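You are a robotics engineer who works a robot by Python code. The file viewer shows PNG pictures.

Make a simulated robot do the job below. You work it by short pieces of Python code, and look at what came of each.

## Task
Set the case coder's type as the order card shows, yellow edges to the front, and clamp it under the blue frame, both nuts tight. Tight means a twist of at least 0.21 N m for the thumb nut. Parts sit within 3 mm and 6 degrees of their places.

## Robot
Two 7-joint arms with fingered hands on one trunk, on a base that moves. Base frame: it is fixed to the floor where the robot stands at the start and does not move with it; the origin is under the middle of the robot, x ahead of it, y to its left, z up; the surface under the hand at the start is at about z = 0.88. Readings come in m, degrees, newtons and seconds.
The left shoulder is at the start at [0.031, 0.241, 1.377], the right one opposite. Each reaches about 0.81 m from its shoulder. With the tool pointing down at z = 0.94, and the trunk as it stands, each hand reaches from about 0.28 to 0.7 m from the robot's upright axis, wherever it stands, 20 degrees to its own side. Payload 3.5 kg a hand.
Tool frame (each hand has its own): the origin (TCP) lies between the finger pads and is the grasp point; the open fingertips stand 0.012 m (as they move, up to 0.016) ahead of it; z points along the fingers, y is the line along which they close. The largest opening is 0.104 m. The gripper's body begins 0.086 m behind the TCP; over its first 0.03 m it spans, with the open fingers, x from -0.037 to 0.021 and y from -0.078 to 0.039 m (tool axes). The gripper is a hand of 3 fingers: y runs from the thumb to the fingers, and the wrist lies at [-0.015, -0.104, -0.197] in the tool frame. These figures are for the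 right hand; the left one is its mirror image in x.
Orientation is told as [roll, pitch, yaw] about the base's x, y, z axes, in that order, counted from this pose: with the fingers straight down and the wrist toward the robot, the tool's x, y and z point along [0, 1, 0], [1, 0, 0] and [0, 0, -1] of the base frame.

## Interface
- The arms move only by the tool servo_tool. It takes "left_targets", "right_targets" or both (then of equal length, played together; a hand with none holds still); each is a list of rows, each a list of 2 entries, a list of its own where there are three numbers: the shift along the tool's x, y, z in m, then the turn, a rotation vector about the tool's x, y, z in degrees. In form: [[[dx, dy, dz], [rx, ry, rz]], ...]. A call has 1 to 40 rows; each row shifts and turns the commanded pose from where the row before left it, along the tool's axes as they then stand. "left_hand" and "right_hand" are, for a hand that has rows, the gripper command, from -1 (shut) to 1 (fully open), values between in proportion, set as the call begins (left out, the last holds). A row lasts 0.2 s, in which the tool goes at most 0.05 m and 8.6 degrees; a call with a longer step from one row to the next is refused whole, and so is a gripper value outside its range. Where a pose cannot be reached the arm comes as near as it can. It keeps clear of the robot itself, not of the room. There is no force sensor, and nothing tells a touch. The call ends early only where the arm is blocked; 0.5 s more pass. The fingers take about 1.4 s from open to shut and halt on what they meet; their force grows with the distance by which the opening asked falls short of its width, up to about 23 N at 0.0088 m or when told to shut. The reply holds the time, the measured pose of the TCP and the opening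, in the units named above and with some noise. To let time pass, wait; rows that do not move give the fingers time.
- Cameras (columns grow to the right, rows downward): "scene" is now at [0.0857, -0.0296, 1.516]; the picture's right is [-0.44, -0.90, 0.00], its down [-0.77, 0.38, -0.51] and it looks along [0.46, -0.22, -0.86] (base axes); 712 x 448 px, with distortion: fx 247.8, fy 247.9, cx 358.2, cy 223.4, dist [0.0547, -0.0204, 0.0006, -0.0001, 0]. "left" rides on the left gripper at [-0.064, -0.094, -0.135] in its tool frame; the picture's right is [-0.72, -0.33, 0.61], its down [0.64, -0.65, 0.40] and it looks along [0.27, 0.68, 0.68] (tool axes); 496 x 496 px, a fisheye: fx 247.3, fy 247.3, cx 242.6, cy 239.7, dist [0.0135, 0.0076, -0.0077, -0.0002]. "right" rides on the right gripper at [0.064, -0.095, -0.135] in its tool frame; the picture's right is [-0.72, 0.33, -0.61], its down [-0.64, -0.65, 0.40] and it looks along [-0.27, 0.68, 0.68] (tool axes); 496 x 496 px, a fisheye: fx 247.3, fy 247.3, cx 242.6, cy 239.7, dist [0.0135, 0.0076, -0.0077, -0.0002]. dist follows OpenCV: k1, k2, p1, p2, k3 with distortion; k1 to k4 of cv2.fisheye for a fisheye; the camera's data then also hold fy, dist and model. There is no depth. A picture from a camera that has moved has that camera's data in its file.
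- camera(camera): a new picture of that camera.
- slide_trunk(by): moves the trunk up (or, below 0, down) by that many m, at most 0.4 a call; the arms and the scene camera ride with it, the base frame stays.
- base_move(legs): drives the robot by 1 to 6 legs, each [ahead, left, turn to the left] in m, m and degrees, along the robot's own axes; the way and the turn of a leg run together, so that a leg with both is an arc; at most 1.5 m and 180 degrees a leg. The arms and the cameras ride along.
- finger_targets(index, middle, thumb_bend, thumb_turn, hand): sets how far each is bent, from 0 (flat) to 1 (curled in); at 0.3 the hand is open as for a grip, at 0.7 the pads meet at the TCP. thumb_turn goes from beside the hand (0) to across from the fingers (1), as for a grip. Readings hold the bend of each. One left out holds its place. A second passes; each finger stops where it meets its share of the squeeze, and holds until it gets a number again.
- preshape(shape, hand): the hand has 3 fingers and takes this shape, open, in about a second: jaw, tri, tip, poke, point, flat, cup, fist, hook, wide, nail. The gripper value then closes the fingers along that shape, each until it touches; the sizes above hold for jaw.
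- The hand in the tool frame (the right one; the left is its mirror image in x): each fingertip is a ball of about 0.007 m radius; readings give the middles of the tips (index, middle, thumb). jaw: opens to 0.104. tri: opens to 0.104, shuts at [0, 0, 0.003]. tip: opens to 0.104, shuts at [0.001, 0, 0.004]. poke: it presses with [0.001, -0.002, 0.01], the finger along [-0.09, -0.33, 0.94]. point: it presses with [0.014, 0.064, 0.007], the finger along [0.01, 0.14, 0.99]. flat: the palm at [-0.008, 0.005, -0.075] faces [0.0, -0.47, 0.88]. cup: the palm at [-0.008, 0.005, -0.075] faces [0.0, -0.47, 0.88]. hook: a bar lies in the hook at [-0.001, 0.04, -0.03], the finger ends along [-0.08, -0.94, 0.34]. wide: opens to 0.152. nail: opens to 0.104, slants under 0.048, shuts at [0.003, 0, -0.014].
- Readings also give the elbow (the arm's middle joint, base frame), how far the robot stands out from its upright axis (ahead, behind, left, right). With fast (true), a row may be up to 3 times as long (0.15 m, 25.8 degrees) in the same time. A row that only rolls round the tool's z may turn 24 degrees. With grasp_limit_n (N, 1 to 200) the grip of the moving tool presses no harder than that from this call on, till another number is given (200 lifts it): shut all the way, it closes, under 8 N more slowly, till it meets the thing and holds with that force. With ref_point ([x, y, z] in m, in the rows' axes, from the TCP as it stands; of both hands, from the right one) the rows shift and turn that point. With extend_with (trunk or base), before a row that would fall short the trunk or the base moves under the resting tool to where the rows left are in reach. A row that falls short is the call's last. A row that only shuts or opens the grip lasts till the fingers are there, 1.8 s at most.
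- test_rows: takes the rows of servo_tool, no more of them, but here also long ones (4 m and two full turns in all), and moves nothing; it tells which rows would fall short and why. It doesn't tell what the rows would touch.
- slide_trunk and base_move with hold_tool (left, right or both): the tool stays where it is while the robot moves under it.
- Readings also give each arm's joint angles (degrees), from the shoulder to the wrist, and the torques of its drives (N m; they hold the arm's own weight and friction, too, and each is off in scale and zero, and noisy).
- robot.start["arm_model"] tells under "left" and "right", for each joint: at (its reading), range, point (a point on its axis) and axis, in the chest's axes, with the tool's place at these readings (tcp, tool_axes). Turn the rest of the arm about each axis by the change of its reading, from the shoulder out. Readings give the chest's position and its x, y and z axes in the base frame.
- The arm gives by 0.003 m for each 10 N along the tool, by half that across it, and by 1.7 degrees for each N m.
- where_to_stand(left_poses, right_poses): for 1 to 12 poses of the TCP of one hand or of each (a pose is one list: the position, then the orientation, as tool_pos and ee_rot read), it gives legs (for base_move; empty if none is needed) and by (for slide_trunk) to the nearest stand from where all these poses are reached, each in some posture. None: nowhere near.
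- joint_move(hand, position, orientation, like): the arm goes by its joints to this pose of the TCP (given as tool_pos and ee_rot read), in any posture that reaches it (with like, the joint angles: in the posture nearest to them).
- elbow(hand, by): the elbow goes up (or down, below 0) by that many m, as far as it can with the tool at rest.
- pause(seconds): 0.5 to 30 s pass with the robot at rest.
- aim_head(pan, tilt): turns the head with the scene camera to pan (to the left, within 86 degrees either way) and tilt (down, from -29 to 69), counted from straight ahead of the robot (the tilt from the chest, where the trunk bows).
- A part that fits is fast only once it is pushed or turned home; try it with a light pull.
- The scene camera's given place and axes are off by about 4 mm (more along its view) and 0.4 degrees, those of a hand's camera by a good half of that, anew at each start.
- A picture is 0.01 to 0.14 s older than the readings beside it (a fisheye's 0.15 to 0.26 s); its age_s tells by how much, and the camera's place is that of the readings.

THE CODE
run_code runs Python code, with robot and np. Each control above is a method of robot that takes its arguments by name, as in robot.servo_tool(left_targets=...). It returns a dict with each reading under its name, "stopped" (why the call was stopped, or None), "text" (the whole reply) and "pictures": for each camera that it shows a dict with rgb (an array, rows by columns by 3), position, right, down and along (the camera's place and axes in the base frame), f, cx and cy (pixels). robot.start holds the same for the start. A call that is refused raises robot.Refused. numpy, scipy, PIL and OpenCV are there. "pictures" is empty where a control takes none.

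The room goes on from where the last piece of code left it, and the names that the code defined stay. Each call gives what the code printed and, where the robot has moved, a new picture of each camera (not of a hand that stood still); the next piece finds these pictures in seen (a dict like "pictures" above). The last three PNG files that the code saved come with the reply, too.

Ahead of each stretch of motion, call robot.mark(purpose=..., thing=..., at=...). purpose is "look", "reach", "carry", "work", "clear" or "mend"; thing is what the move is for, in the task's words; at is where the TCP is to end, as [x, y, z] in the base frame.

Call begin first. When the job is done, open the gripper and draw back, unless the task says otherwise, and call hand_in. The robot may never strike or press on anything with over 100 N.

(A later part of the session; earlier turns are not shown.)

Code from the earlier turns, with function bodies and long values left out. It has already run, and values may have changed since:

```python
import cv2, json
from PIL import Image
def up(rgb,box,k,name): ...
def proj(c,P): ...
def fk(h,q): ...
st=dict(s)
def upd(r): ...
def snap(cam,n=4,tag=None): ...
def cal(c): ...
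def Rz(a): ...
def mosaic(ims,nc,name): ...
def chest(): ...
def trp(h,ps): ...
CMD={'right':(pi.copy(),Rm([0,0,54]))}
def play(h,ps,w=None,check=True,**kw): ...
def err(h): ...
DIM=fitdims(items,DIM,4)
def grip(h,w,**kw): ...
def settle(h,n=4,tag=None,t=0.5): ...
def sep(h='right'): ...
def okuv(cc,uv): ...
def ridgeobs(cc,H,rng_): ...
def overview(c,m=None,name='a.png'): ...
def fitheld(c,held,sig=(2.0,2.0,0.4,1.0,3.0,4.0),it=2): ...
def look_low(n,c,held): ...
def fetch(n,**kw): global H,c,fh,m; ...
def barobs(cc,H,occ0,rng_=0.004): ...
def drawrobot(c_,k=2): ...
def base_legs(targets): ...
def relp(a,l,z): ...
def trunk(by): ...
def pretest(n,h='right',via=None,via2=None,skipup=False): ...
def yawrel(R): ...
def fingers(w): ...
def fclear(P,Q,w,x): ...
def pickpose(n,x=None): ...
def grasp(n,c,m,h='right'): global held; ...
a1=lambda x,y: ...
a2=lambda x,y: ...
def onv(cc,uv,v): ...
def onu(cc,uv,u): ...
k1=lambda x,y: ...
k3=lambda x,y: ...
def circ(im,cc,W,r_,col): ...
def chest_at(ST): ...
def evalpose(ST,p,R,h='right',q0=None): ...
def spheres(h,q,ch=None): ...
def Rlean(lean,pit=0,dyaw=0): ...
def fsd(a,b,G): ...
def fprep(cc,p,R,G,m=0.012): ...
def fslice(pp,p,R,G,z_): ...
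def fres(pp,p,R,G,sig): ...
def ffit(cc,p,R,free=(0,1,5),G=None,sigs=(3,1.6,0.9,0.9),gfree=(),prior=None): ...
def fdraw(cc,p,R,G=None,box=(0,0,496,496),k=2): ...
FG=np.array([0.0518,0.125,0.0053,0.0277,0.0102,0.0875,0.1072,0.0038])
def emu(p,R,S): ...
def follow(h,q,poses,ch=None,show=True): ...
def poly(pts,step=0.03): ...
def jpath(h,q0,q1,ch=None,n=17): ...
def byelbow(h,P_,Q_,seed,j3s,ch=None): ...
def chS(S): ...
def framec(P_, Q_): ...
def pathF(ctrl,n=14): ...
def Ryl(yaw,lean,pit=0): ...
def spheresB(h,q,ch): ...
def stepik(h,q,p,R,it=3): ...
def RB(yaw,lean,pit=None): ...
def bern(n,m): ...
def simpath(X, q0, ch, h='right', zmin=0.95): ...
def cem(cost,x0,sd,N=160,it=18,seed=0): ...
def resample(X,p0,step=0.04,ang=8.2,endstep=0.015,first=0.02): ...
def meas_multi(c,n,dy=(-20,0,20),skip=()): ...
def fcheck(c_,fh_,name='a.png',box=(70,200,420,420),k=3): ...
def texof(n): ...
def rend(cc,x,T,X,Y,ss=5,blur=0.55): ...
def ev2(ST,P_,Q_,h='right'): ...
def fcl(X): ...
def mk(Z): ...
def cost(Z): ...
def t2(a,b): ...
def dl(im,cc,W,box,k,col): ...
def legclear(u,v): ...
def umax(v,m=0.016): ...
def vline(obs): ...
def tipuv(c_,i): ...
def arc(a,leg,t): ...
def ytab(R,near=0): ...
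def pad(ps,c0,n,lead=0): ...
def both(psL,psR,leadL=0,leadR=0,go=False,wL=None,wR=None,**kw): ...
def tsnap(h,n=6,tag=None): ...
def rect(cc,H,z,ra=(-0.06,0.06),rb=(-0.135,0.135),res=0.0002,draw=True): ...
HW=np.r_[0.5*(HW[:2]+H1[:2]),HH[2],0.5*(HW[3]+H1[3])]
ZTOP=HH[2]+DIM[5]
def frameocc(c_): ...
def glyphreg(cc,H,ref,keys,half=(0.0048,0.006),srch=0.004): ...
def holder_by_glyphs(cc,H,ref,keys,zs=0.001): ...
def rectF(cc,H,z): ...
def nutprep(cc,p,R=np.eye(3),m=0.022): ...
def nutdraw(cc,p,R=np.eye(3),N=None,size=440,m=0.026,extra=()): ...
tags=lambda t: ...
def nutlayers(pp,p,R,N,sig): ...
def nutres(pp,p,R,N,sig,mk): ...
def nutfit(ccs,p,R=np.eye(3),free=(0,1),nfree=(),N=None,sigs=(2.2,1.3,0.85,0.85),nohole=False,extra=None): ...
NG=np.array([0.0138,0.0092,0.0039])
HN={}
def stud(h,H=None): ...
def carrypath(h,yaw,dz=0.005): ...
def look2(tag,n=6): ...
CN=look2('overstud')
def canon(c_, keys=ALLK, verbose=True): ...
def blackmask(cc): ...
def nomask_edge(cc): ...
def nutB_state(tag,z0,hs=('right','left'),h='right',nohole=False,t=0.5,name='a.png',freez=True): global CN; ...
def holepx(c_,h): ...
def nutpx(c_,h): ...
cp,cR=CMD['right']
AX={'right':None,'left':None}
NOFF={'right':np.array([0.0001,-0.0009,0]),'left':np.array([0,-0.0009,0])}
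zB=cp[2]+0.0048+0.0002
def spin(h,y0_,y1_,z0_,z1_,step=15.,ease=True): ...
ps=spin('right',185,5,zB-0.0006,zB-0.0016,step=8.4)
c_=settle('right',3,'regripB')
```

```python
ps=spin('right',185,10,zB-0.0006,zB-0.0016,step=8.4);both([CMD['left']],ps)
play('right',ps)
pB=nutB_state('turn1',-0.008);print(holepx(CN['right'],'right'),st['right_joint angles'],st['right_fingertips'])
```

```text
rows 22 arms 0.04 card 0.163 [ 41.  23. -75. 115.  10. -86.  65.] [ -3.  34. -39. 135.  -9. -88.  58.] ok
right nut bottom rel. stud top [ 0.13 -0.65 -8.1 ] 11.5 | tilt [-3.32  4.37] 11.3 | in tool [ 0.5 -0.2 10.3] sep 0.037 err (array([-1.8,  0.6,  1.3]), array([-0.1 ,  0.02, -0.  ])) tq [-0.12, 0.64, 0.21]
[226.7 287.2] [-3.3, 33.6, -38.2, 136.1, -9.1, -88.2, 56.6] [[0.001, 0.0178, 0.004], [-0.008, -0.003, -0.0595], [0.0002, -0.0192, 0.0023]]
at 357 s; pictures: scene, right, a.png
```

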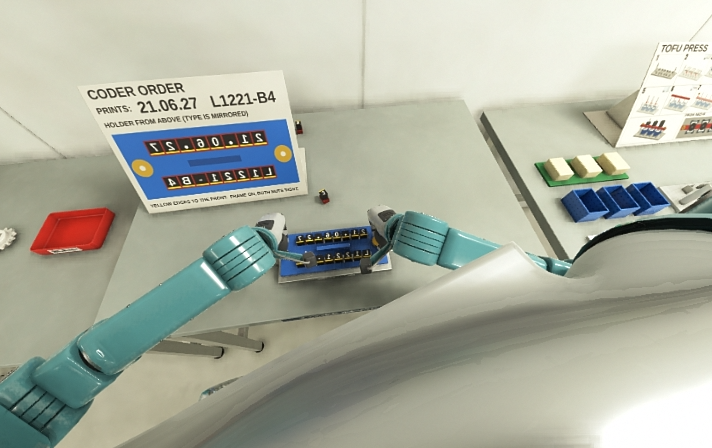

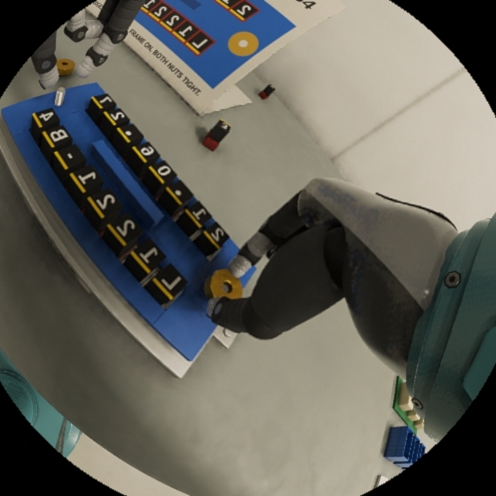

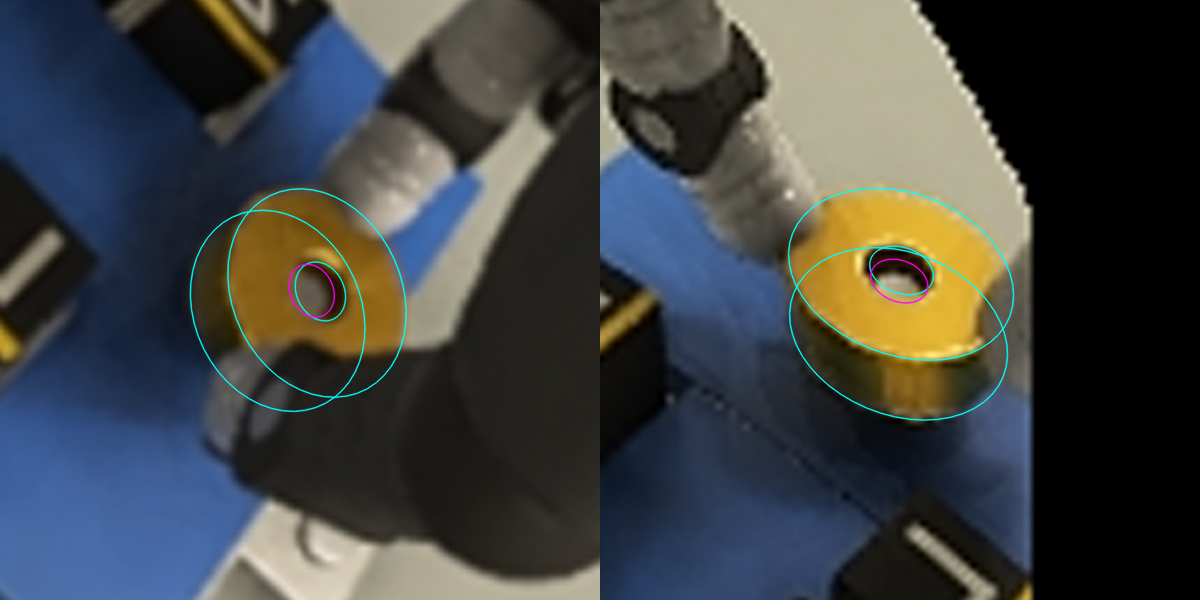

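```python
def nutz(c_,h,z0,nohole=False,cc=None,off=None):
    cc=nomask_edge(canon(c_,verbose=False)) if cc is None else cc;s_=stud(h)+Rz(HW[3])@np.r_[SOFF[h] if off is None else off,0];best=None
    for dz_ in(-0.002,0,0.002):
        r_=nutfit([cc],np.r_[s_[:2],ZTOP+z0+dz_],free=(2,),nohole=nohole,sigs=(1.6,1.0,0.85))
        if best is None or r_[3]<best[3]: best=r_
    return best[0],best[3],cc
SOFF={'right':np.array([0.0001,-0.0005]),'left':np.array([0.,0.0003])}
ims=[]
for t in('onstud2L','onstud3L','turn1L'):
    p_,e,cc=nutz(tags(t),'right',-0.0075);p2,e2,_=nutz(tags(t),'right',-0.0075,nohole=True,cc=cc);print(t,round((p_[2]-ZTOP)*1e3,2),round((p2[2]-ZTOP)*1e3,2),e,e2)
    ims.append(nutdraw(cc,np.r_[p_[:2],ZTOP-0.0075],m=0.03,size=440))
mosaic(ims,3,'a.png')
```

```text
onstud2L -7.38 -7.41 12.367965904460073 12.061161368317466
onstud3L -7.37 -7.35 11.986119666331218 11.817116269659207
turn1L -7.84 -7.83 13.870002171551805 12.921841139543607
at 357 s; pictures: a.png
```

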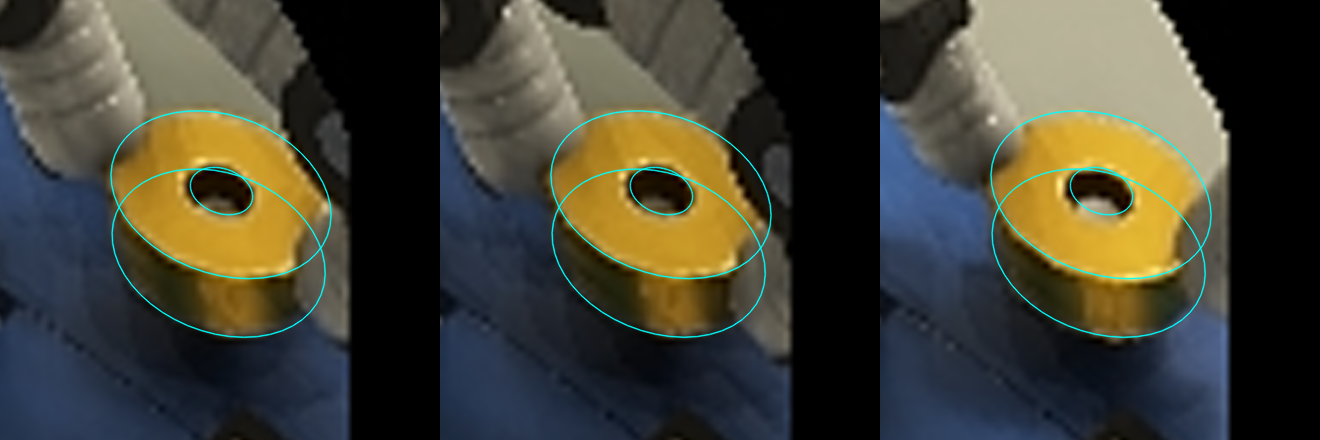

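```python
grip('right',0.032)
cp,cR=CMD['right'];play('right',[(cp+[0,0,0.006],cR),(cp+[0,0,0.017],cR)])
upd(robot.preshape(shape='poke',hand='right'));print(st['right_fingertips'],st['right_bend'],st['right_width'],st['right_shape'])
CN=look2('poke0',5);print(st['right_fingertips'])
p_,e,cc=nutz(CN['left'],'right',-0.008);print((p_[2]-ZTOP)*1e3,e)
c_=CN['right'];cr=canon(c_);p2_,_,_,e=nutfit([cr,cc],p_,free=(0,1,2));print((Rz(HW[3]).T@(p2_-stud('right'))*1e3).round(2),e)
mosaic([nutdraw(cr,p2_,m=0.05,size=600),nutdraw(cc,p2_,m=0.05,size=600)],2,'a.png')
```

```text
[[0.0009, 0.0066, 0.0051], [-0.0084, -0.0031, -0.0437], [0.0109, 0.0017, -0.0381]] [0.67, 0.91, 1.0, 0.94] 0.0 poke
[[0.0021, 0.0006, 0.003], [-0.0082, -0.0042, -0.0464], [0.0058, -0.003, -0.0408]]
-8.154713644087819 13.38776253350454
  right holder [0.06 1.38 0.31 0.16] 16 0.13
[ 0.24 -0.64 -8.44] 12.485230962989736
at 361 s; pictures: scene, right, a.png
```

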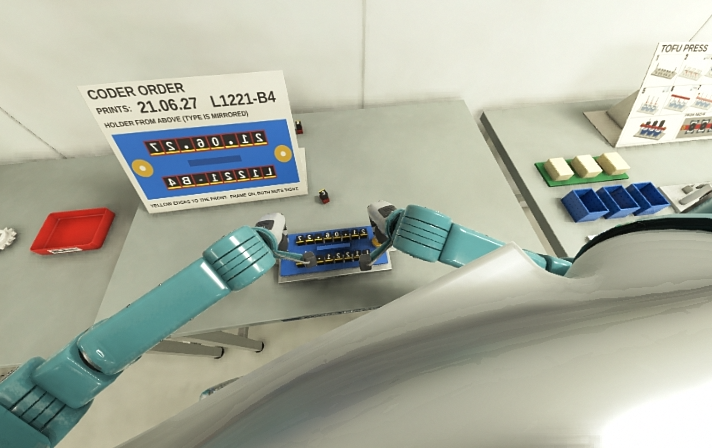

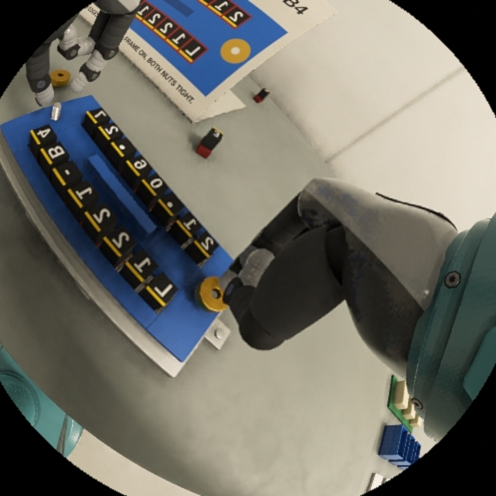

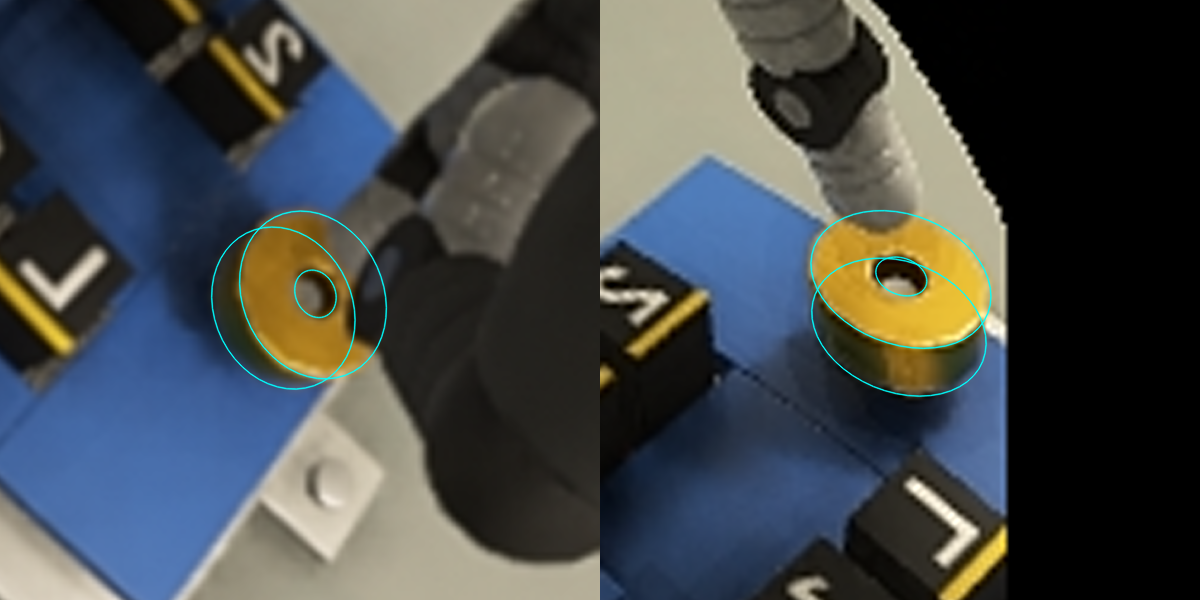

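```python
TIP={'right':np.array([0.0015,0.0003,0.0033]),'left':np.array([-0.0015,0.0003,0.0033])}
def tocanon(P,cc): return Rz(HW[3]-cc['H'][3])@(P-cc['H'][:3])+HW[:3]
def balldraw(im,cc,p,P,r_,m,size,col=(255,0,0)):
    ce=proj(cc,p+[0,0,NG[1]/2]).ravel();hs=cc['f']*m/np.linalg.norm(p-cc['position']);k=size/2/hs;d=P-cc['position'];d/=np.linalg.norm(d);a=np.cross(d,[0,0,1]);a/=np.linalg.norm(a);b=np.cross(d,a);t=np.linspace(0,6.283,40)[:,None]
    uv=(proj(cc,P+r_*(np.cos(t)*a+np.sin(t)*b))-ce)*k+size/2;cv2.polylines(im,[(uv*16).astype(np.int32)],True,col,1,cv2.LINE_AA,4);return im
Tw=tocanon(c_['tp']+c_['tR']@TIP['right'],cr);print('tip centre rel. stud top',(Rz(HW[3]).T@(Tw-stud('right'))*1e3).round(1),'cmd-based',(Rz(HW[3]).T@(CMD['right'][0]+CMD['right'][1]@TIP['right']-stud('right'))*1e3).round(1))
mosaic([balldraw(nutdraw(x,p2_,m=0.035,size=640),x,p2_,Tw,0.007,0.035,640) for x in(cr,cc)],2,'a.png')
```

```text
tip centre rel. stud top [ 0.5  1.8 14.8] cmd-based [ 1.7  1.6 15. ]
at 361 s; pictures: a.png
```

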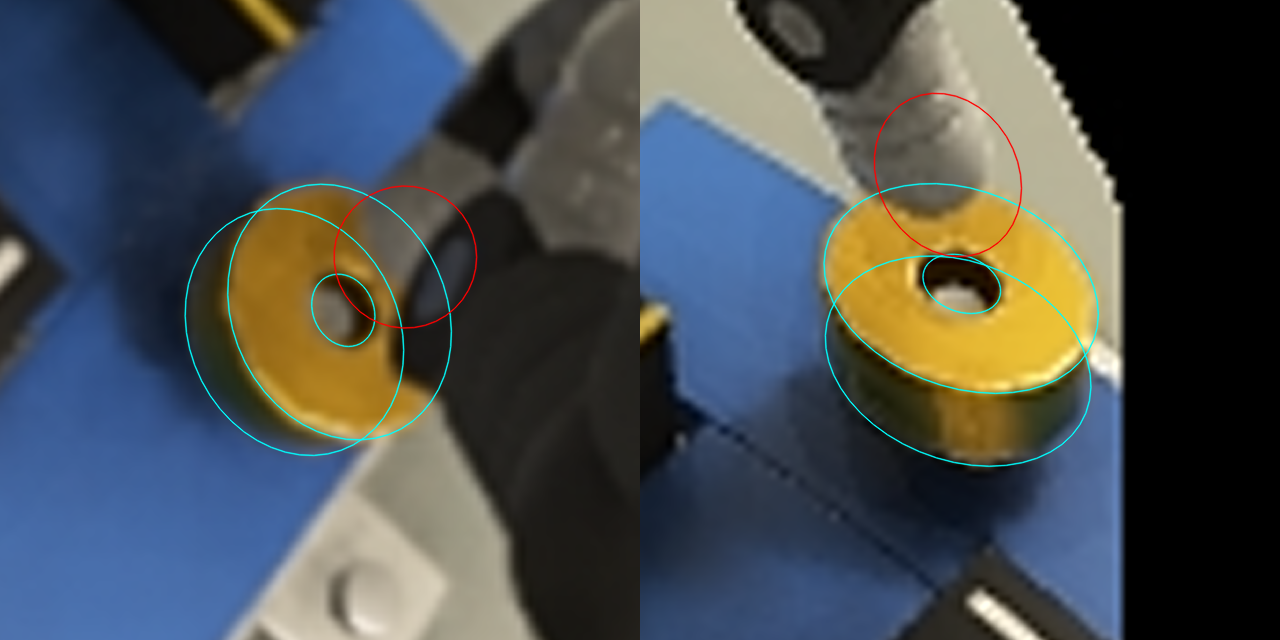

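```python
cp,cR=CMD['right'];Rh=Rz(HW[3])
# commanded TCP that puts the pad over the stud's axis, just touching a surface at the height of the stud's top
D0={'right':cp+Rh@np.array([-0.0019,-0.0022,0])+[0,0,-0.0079]};DQ={'right':cR}
def dialpose(h,ang,top,push,r_): return (D0[h]+Rh@[r_*np.cos(np.radians(ang)),r_*np.sin(np.radians(ang)),top-push],DQ[h])
def dial(h,a0,turns,top0,top1,push=0.0022,r_=0.012,per=12):
    n=int(round(turns*per));return [dialpose(h,a0-360*turns*(i+1)/n,top0+(top1-top0)*(i+1)/n,push,r_) for i in range(n)]
top=-0.0083+0.0092
ps=[dialpose('right',-90,top,p_,0.0115) for p_ in(-0.004,-0.0005,0.0015,0.0023)];robot.mark(purpose='work',thing='right thumb nut',at=ps[-1][0].tolist())
play('right',ps);CN=look2('poke1',4);print(err('right'),st['right_fingertips'],st['right_joint torques'])
im0=nutdraw(nomask_edge(canon(CN['left'],verbose=False)),p2_,m=0.035,size=600)
play('right',dial('right',-90,1,top,top-0.001,push=0.0023,r_=0.0118));CN=look2('poke2',5);print(err('right'),st['right_fingertips'],st['right_joint torques'])
p_,e,cc=nutz(CN['left'],'right',-0.0095,nohole=True);print((p_[2]-ZTOP)*1e3,e)
mosaic([im0,nutdraw(cc,p2_,m=0.035,size=600)],2,'a.png')
```

```text
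(array([-1.5,  0. ,  1.3]), array([-0.12, -0.08, -0.1 ])) [[0.0023, -0.0003, 0.0027], [-0.0082, -0.0042, -0.0464], [0.0058, -0.003, -0.0408]] [3.21, 2.41, 1.94, 4.33, -0.41, 0.34, 0.07]
(array([-0. , -1. ,  1.7]), array([-0.02, -0.1 , -0.1 ])) [[0.0019, -0.0004, 0.0029], [-0.0082, -0.0042, -0.0464], [0.0058, -0.003, -0.0408]] [3.47, 2.39, 1.91, 4.29, -0.41, 0.34, 0.08]
-8.363509458699792 12.777859207856164
at 366 s; pictures: scene, right, a.png
```

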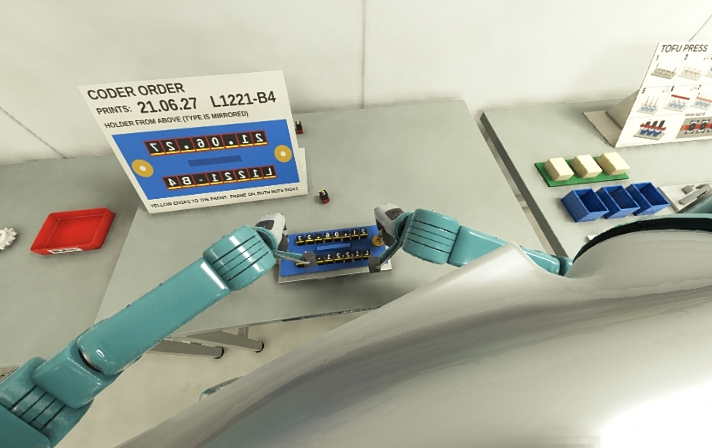

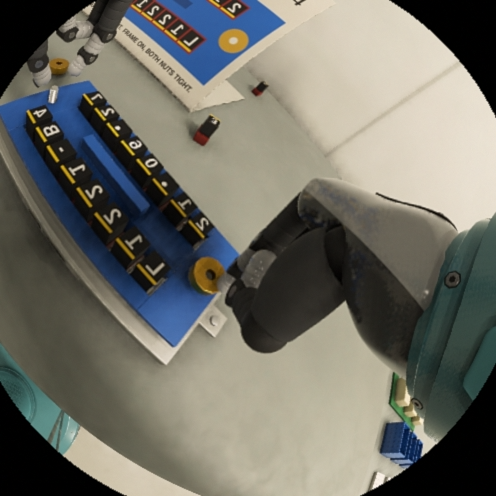

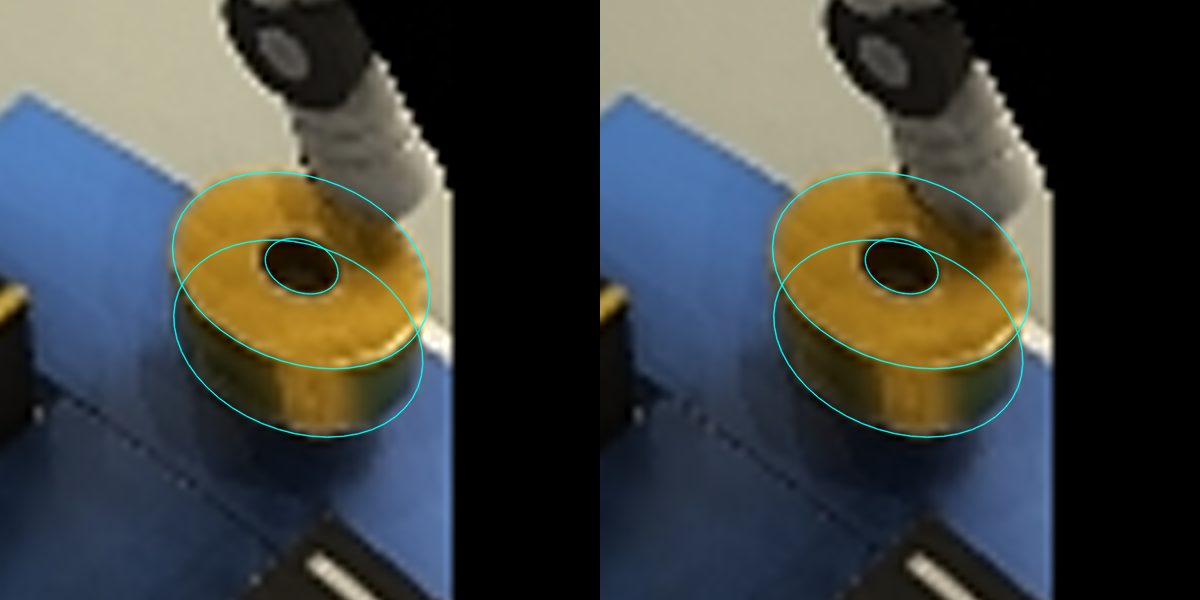

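```python
ccs=[canon(CN['right']),nomask_edge(canon(CN['left']))];c_=CN['right'];Tw=tocanon(c_['tp']+c_['tR']@TIP['right'],ccs[0]);print((Rh.T@(Tw-stud('right'))*1e3).round(1))
pc=np.r_[p2_[:2],p2_[2]+NG[1]]+Rh@[0,-0.0118,0]
ims=[]
for x in ccs:
    x=dict(x);x['rgb']=np.clip(x['rgb'].astype(float)**0.8*3.2,0,255).astype(np.uint8);im=nutdraw(x,p2_,m=0.03,size=660,extra=[(pc,0.001)]);ims.append(balldraw(im,x,p2_,Tw,0.007,0.03,660))
mosaic(ims,2,'a.png')
cs=snap('scene',8);up(cs['rgb'],(355,205,405,255),16,'b.png')
```

```text
right holder [ 0.84 -0.84  1.09  0.13] 16 0.1
  left holder [-0.73  1.44  0.78  0.06] 16 0.14
[ -1.2 -12.8   5.3]
at 366 s; pictures: a.png, b.png
```

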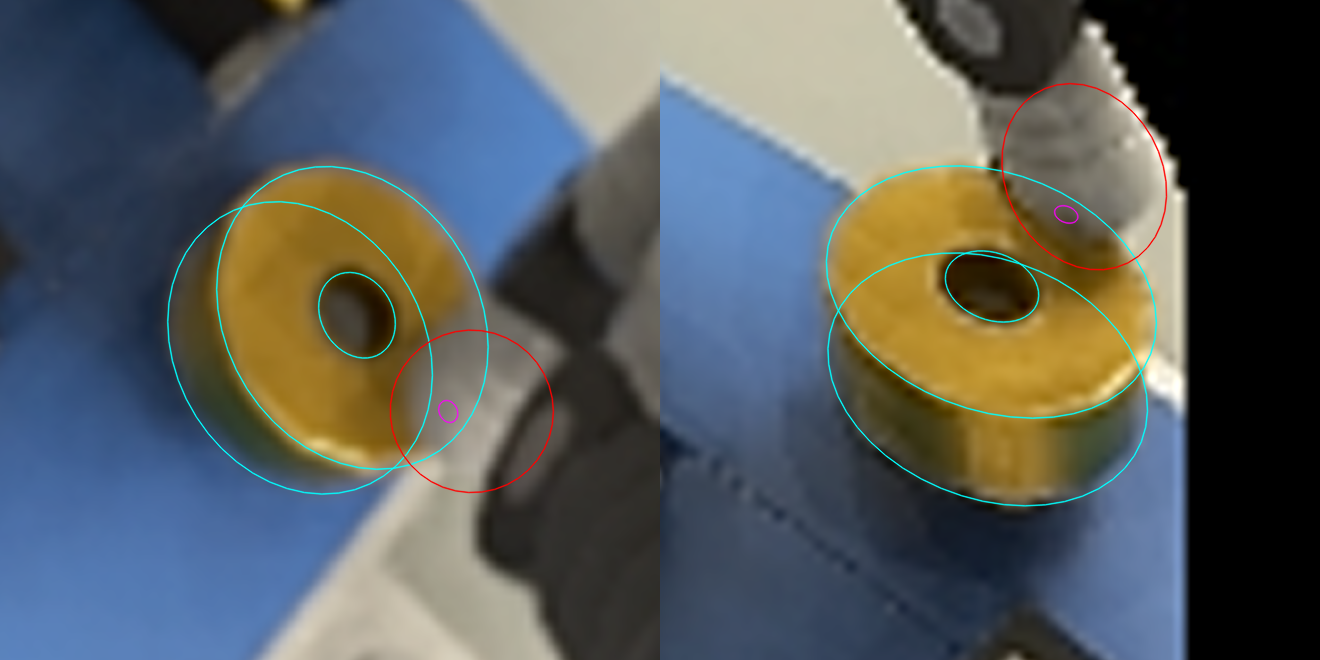

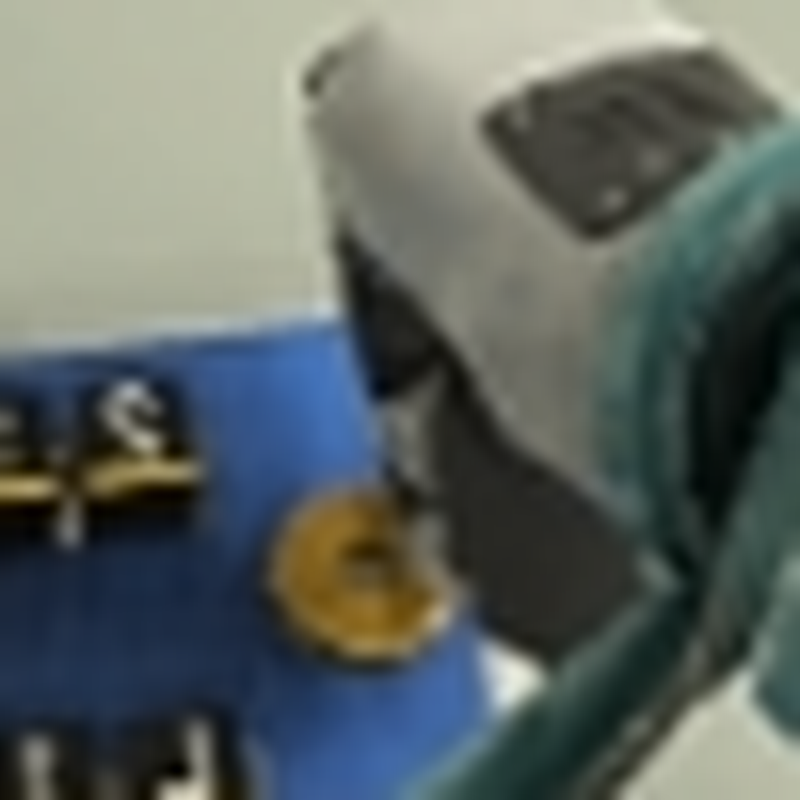

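```python
D0['right']=D0['right']+[0,0,-0.0031]
ps=[dialpose('right',-90,top,0.0019,0.0118)]+dial('right',-90,1,top,top-0.001,push=0.002,r_=0.0118)
play('right',ps);CN=look2('poke3',5);print(err('right'),st['right_fingertips'],st['right_joint torques'])
p_,e,cc=nutz(CN['left'],'right',-0.0095,nohole=True);print((p_[2]-ZTOP)*1e3,e)
cr=canon(CN['right']);c_=CN['right'];Tw=tocanon(c_['tp']+c_['tR']@TIP['right'],cr);print((Rh.T@(Tw-stud('right'))*1e3).round(1))
mosaic([nutdraw(cr,p2_,m=0.035,size=600),nutdraw(cc,p2_,m=0.035,size=600)],2,'a.png')
```

```text
(array([1. , 1. , 3.4]), array([ 0.05, -0.31,  0.2 ])) [[0.002, 0.002, 0.0033], [-0.0082, -0.0042, -0.0464], [0.0058, -0.003, -0.0408]] [0.42, 3.51, 0.5, 2.63, 0.47, -0.33, -0.03]
-8.363632529889365 12.733488277530176
  right holder [ 0.95 -0.11 -0.73  0.28] 16 0.12
[ -1.1 -11.3   6. ]
at 369 s; pictures: scene, a.png
```

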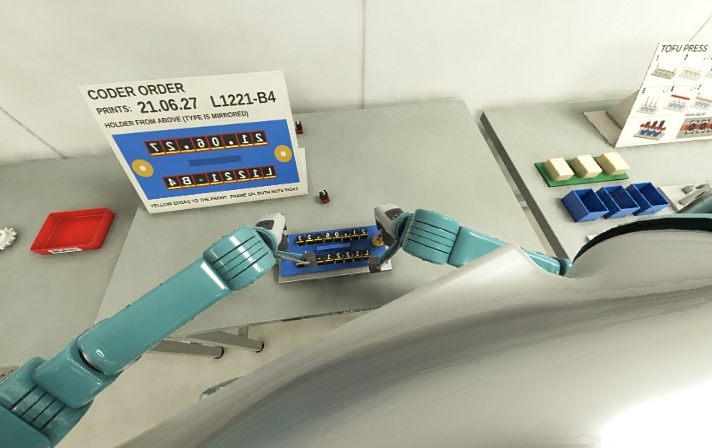

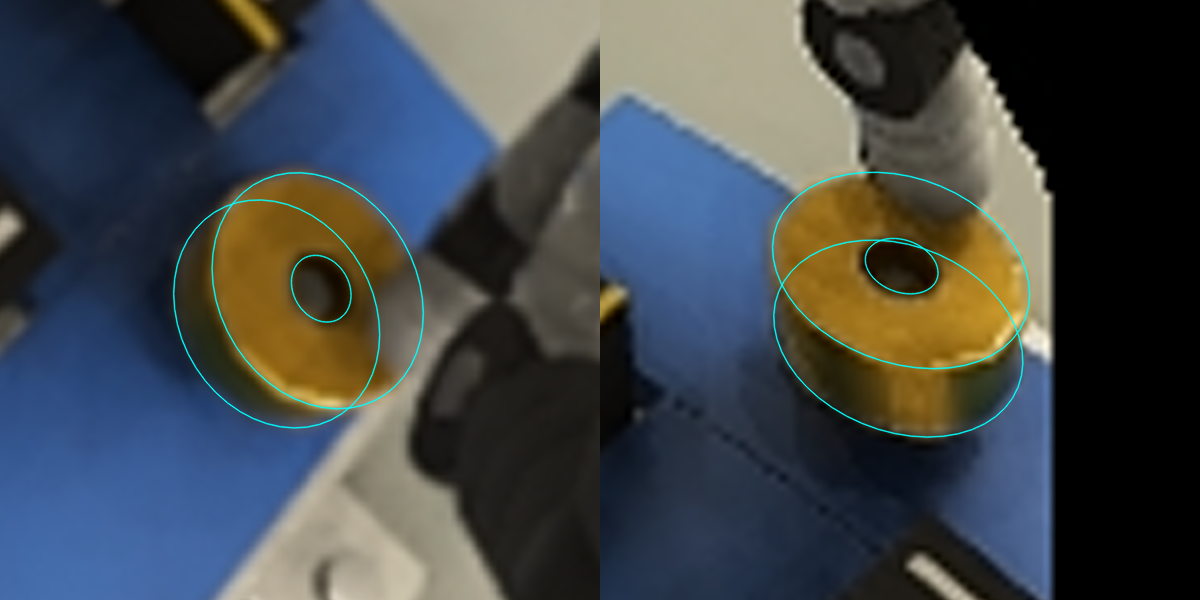

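```python
def polar(cc,p,z,r0=0.010,r1=0.017,nr=57,na=360):
    A,Rr=np.meshgrid(np.radians(np.arange(na)*360/na),np.linspace(r0,r1,nr));W=np.stack([Rr*np.cos(A),Rr*np.sin(A),0*A],-1)@Rh.T+np.r_[p[:2],z];uv=proj(cc,W).astype(np.float32)
    return cv2.remap(cc['rgb'],uv[...,0],uv[...,1],cv2.INTER_CUBIC)
rows_=[];tops=[]
for t in('poke0','poke1','poke2','poke3'):
    cr=canon(tags(t+'R'),verbose=False);pp_,_,_,e=nutfit([cr],p2_);rows_.append(cv2.resize(polar(cr,pp_,pp_[2]+NG[1]),(1080,140),interpolation=cv2.INTER_CUBIC))
    a=np.linspace(0.02,-0.02,330);A,B=np.meshgrid(a,a,indexing='ij');uv=proj(cr,np.stack([A,B,0*A],-1)@Rh.T+pp_+[0,0,NG[1]]).astype(np.float32);tops.append(np.clip(cv2.remap(cr['rgb'],uv[...,0],uv[...,1],cv2.INTER_CUBIC)*1.5,0,255).astype(np.uint8))
Image.fromarray(np.vstack(rows_)).save('a.png');mosaic(tops,4,'b.png')
ims=[]
for t in('onstud2','onstud3','turn1','poke0','poke1','poke2','poke3'):
    v_=cv2.resize(tags(t+'L')['rgb'][102:152,456:496],None,fx=8,fy=8,interpolation=cv2.INTER_CUBIC)
    for y in range(0,400,40): cv2.line(v_,(150,y),(170,y),(255,255,255),1)
    ims.append(v_)
Image.fromarray(np.vstack([np.hstack(ims[:4]),np.hstack(ims[4:]+[ims[0]*0])])).save('c.png')
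```

```text
at 369 s; pictures: a.png, b.png, c.png
```

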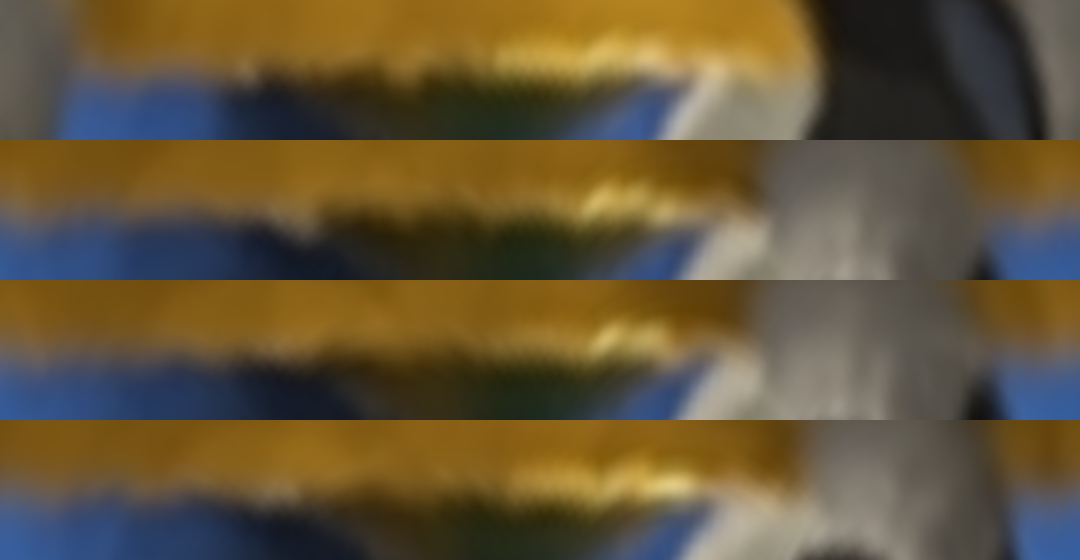

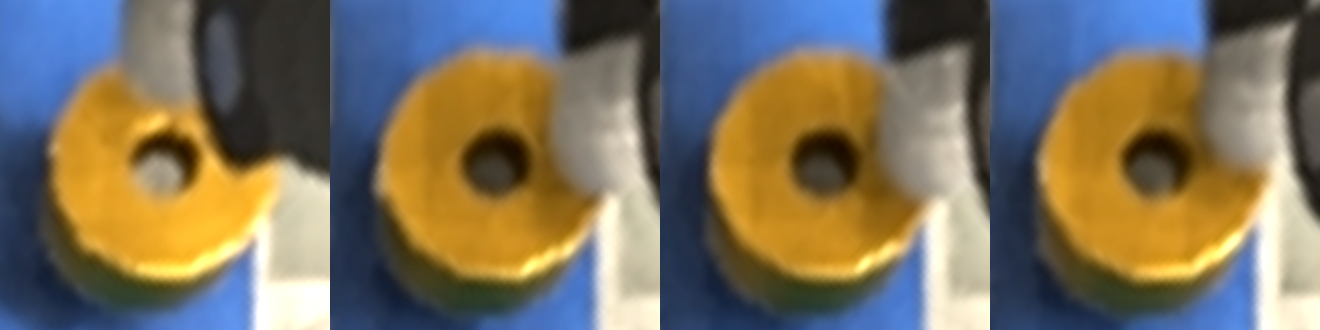

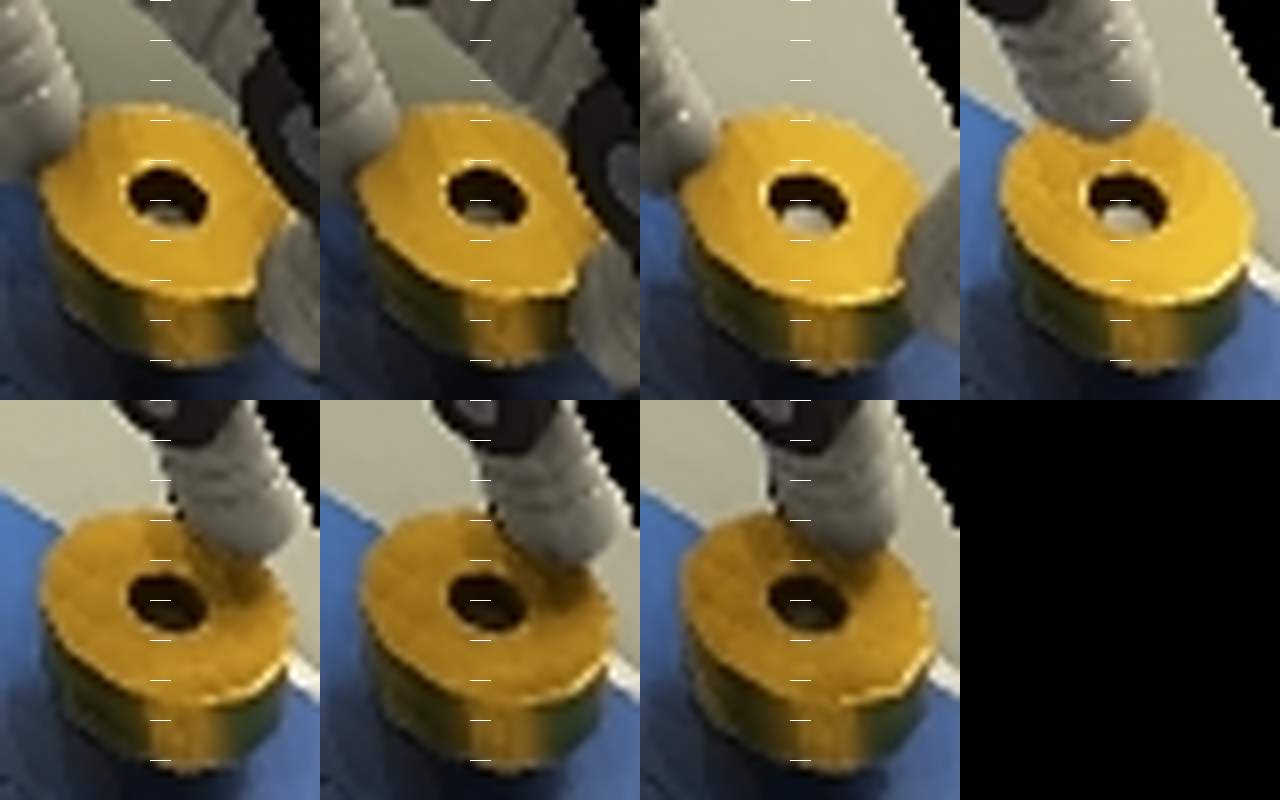

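```python
def jac(h,q):
    c_,Cx=chest();P,Q,pts,axs=fk(h,q);return np.vstack([Cx@np.cross(axs,P-pts).T,Cx@axs.T])
tq=[]
for i in range(8): r_=robot.camera(camera='scene');tq.append(r_.get('right_joint torques'))
print(tq[:3],list(r_.keys()))
J=jac('right',np.array(st['right_joint angles']));d=np.array([0.42,3.51,0.5,2.63,0.47,-0.33,-0.03])-np.array([3.47,2.39,1.91,4.29,-0.41,0.34,0.08])
w=1/np.array([.5,.5,.3,.3,.2,.2,.1]);F=np.linalg.lstsq(J[:3].T*w[:,None],d*w,rcond=None)[0];print('force by the hand (u,v,z)',(Rh.T@F).round(1),(d-J[:3].T@F).round(2),st['right_joint angles'])
```

```text
[None, None, None] ['stopped', 'text', 'taken', 'pictures']
force by the hand (u,v,z) [-3.  -1.6 -4.8] [-0.4   0.69  0.09  0.06  0.07  0.19  0.01] [-5.9, 35.8, -35.4, 138.4, -7.9, -87.0, 56.3]
at 369 s; pictures: none, as the robot has not moved
```

```python
ps=[dialpose('right',-95,top,0.0055,0.0122)]+dial('right',-95,1,top,top-0.001,push=0.0064,r_=0.0127)
play('right',ps);CN=look2('poke4',5);print(err('right'),st['right_fingertips'],st['right_joint torques'])
d=np.array(st['right_joint torques'])-np.array([3.47,2.39,1.91,4.29,-0.41,0.34,0.08]);F=np.linalg.lstsq(J[:3].T*w[:,None],d*w,rcond=None)[0];print((Rh.T@F).round(1))
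p_,e,cc=nutz(CN['left'],'right',-0.0095,nohole=True);print((p_[2]-ZTOP)*1e3,e)
cr=canon(CN['right']);mosaic([nutdraw(cr,p2_,m=0.035,size=600),nutdraw(cc,p2_,m=0.035,size=600)],2,'a.png')
```

```text
(array([ 0.7, 11.7,  6.3]), array([ 1.35, -0.42,  0.9 ])) [[0.0018, 0.002, 0.0036], [-0.0082, -0.0042, -0.0464], [0.0058, -0.003, -0.0408]] [-0.78, 10.31, 4.79, -1.65, -2.11, -4.5, -0.81]
[ -0.2 -22.8  -4.8]
-8.587929526785665 14.62219714612282
  right holder [-0.29  0.08  1.18  0.25] 16 0.08
at 373 s; pictures: scene, right, a.png
```

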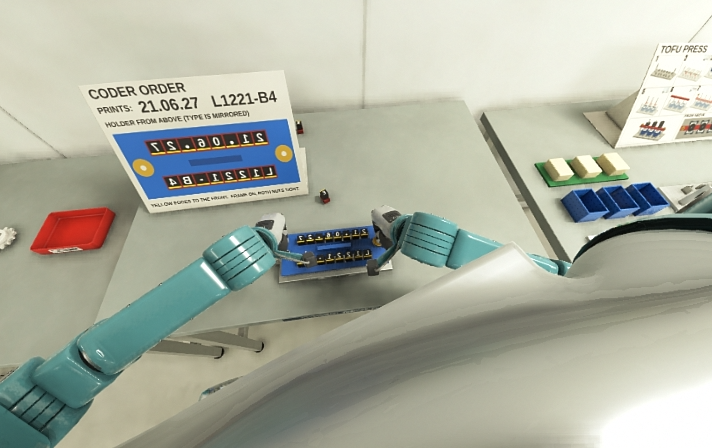

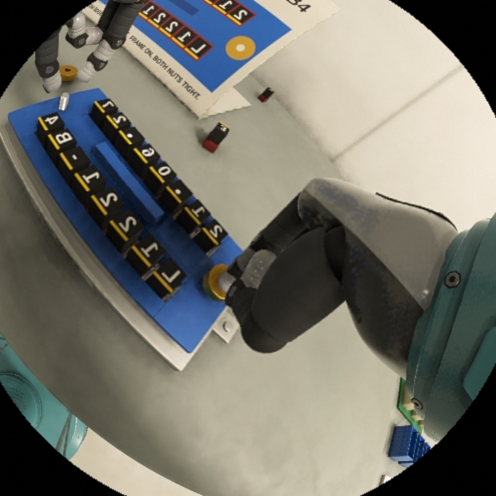

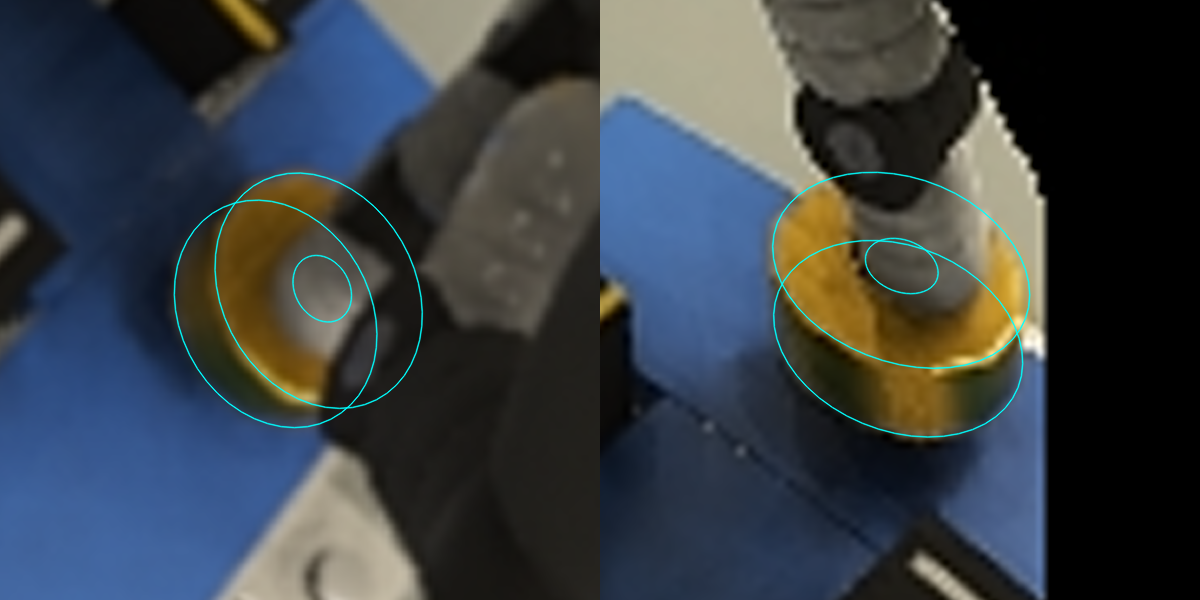

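```python
Q=DQ['right'];Pc=np.r_[AX['right'],0.9505]-Q@NOFF['right']
robot.mark(purpose='mend',thing='right thumb nut',at=Pc.tolist())
play('right',[dialpose('right',-95,top,0.003,0.005),dialpose('right',-95,top,-0.002,0.001),(Pc,Q)],check=False)
CN=look2('poke5',5);print(err('right'),st['right_joint torques'])
p_,e,cc=nutz(CN['left'],'right',-0.009);print((p_[2]-ZTOP)*1e3,e)
cr=canon(CN['right']);p3_,R3_,_,e=nutfit([cr,cc],p_,free=(0,1,2));print((Rh.T@(p3_-stud('right'))*1e3).round(2),e)
mosaic([nutdraw(cr,p2_,m=0.035,size=600),nutdraw(cc,p2_,m=0.035,size=600)],2,'a.png')
Image.fromarray(np.vstack([rectF(cr,HW,HW[2]+DIM[2]+FG[2]),rectF(cc,HW,HW[2]+DIM[2]+FG[2])])).save('b.png')
```

```text
(array([-1.3, -0.2, -0.1]), array([0.03, 0.2 , 0.1 ])) [3.56, 2.06, 2.0, 4.42, -0.38, 0.37, 0.09]
-8.868968740851525 13.5513405946959
  right holder [0.23 0.66 0.45 0.06] 16 0.09
[ 0.12 -0.63 -9.14] 11.863098723202059
at 375 s; pictures: scene, right, a.png, b.png
```

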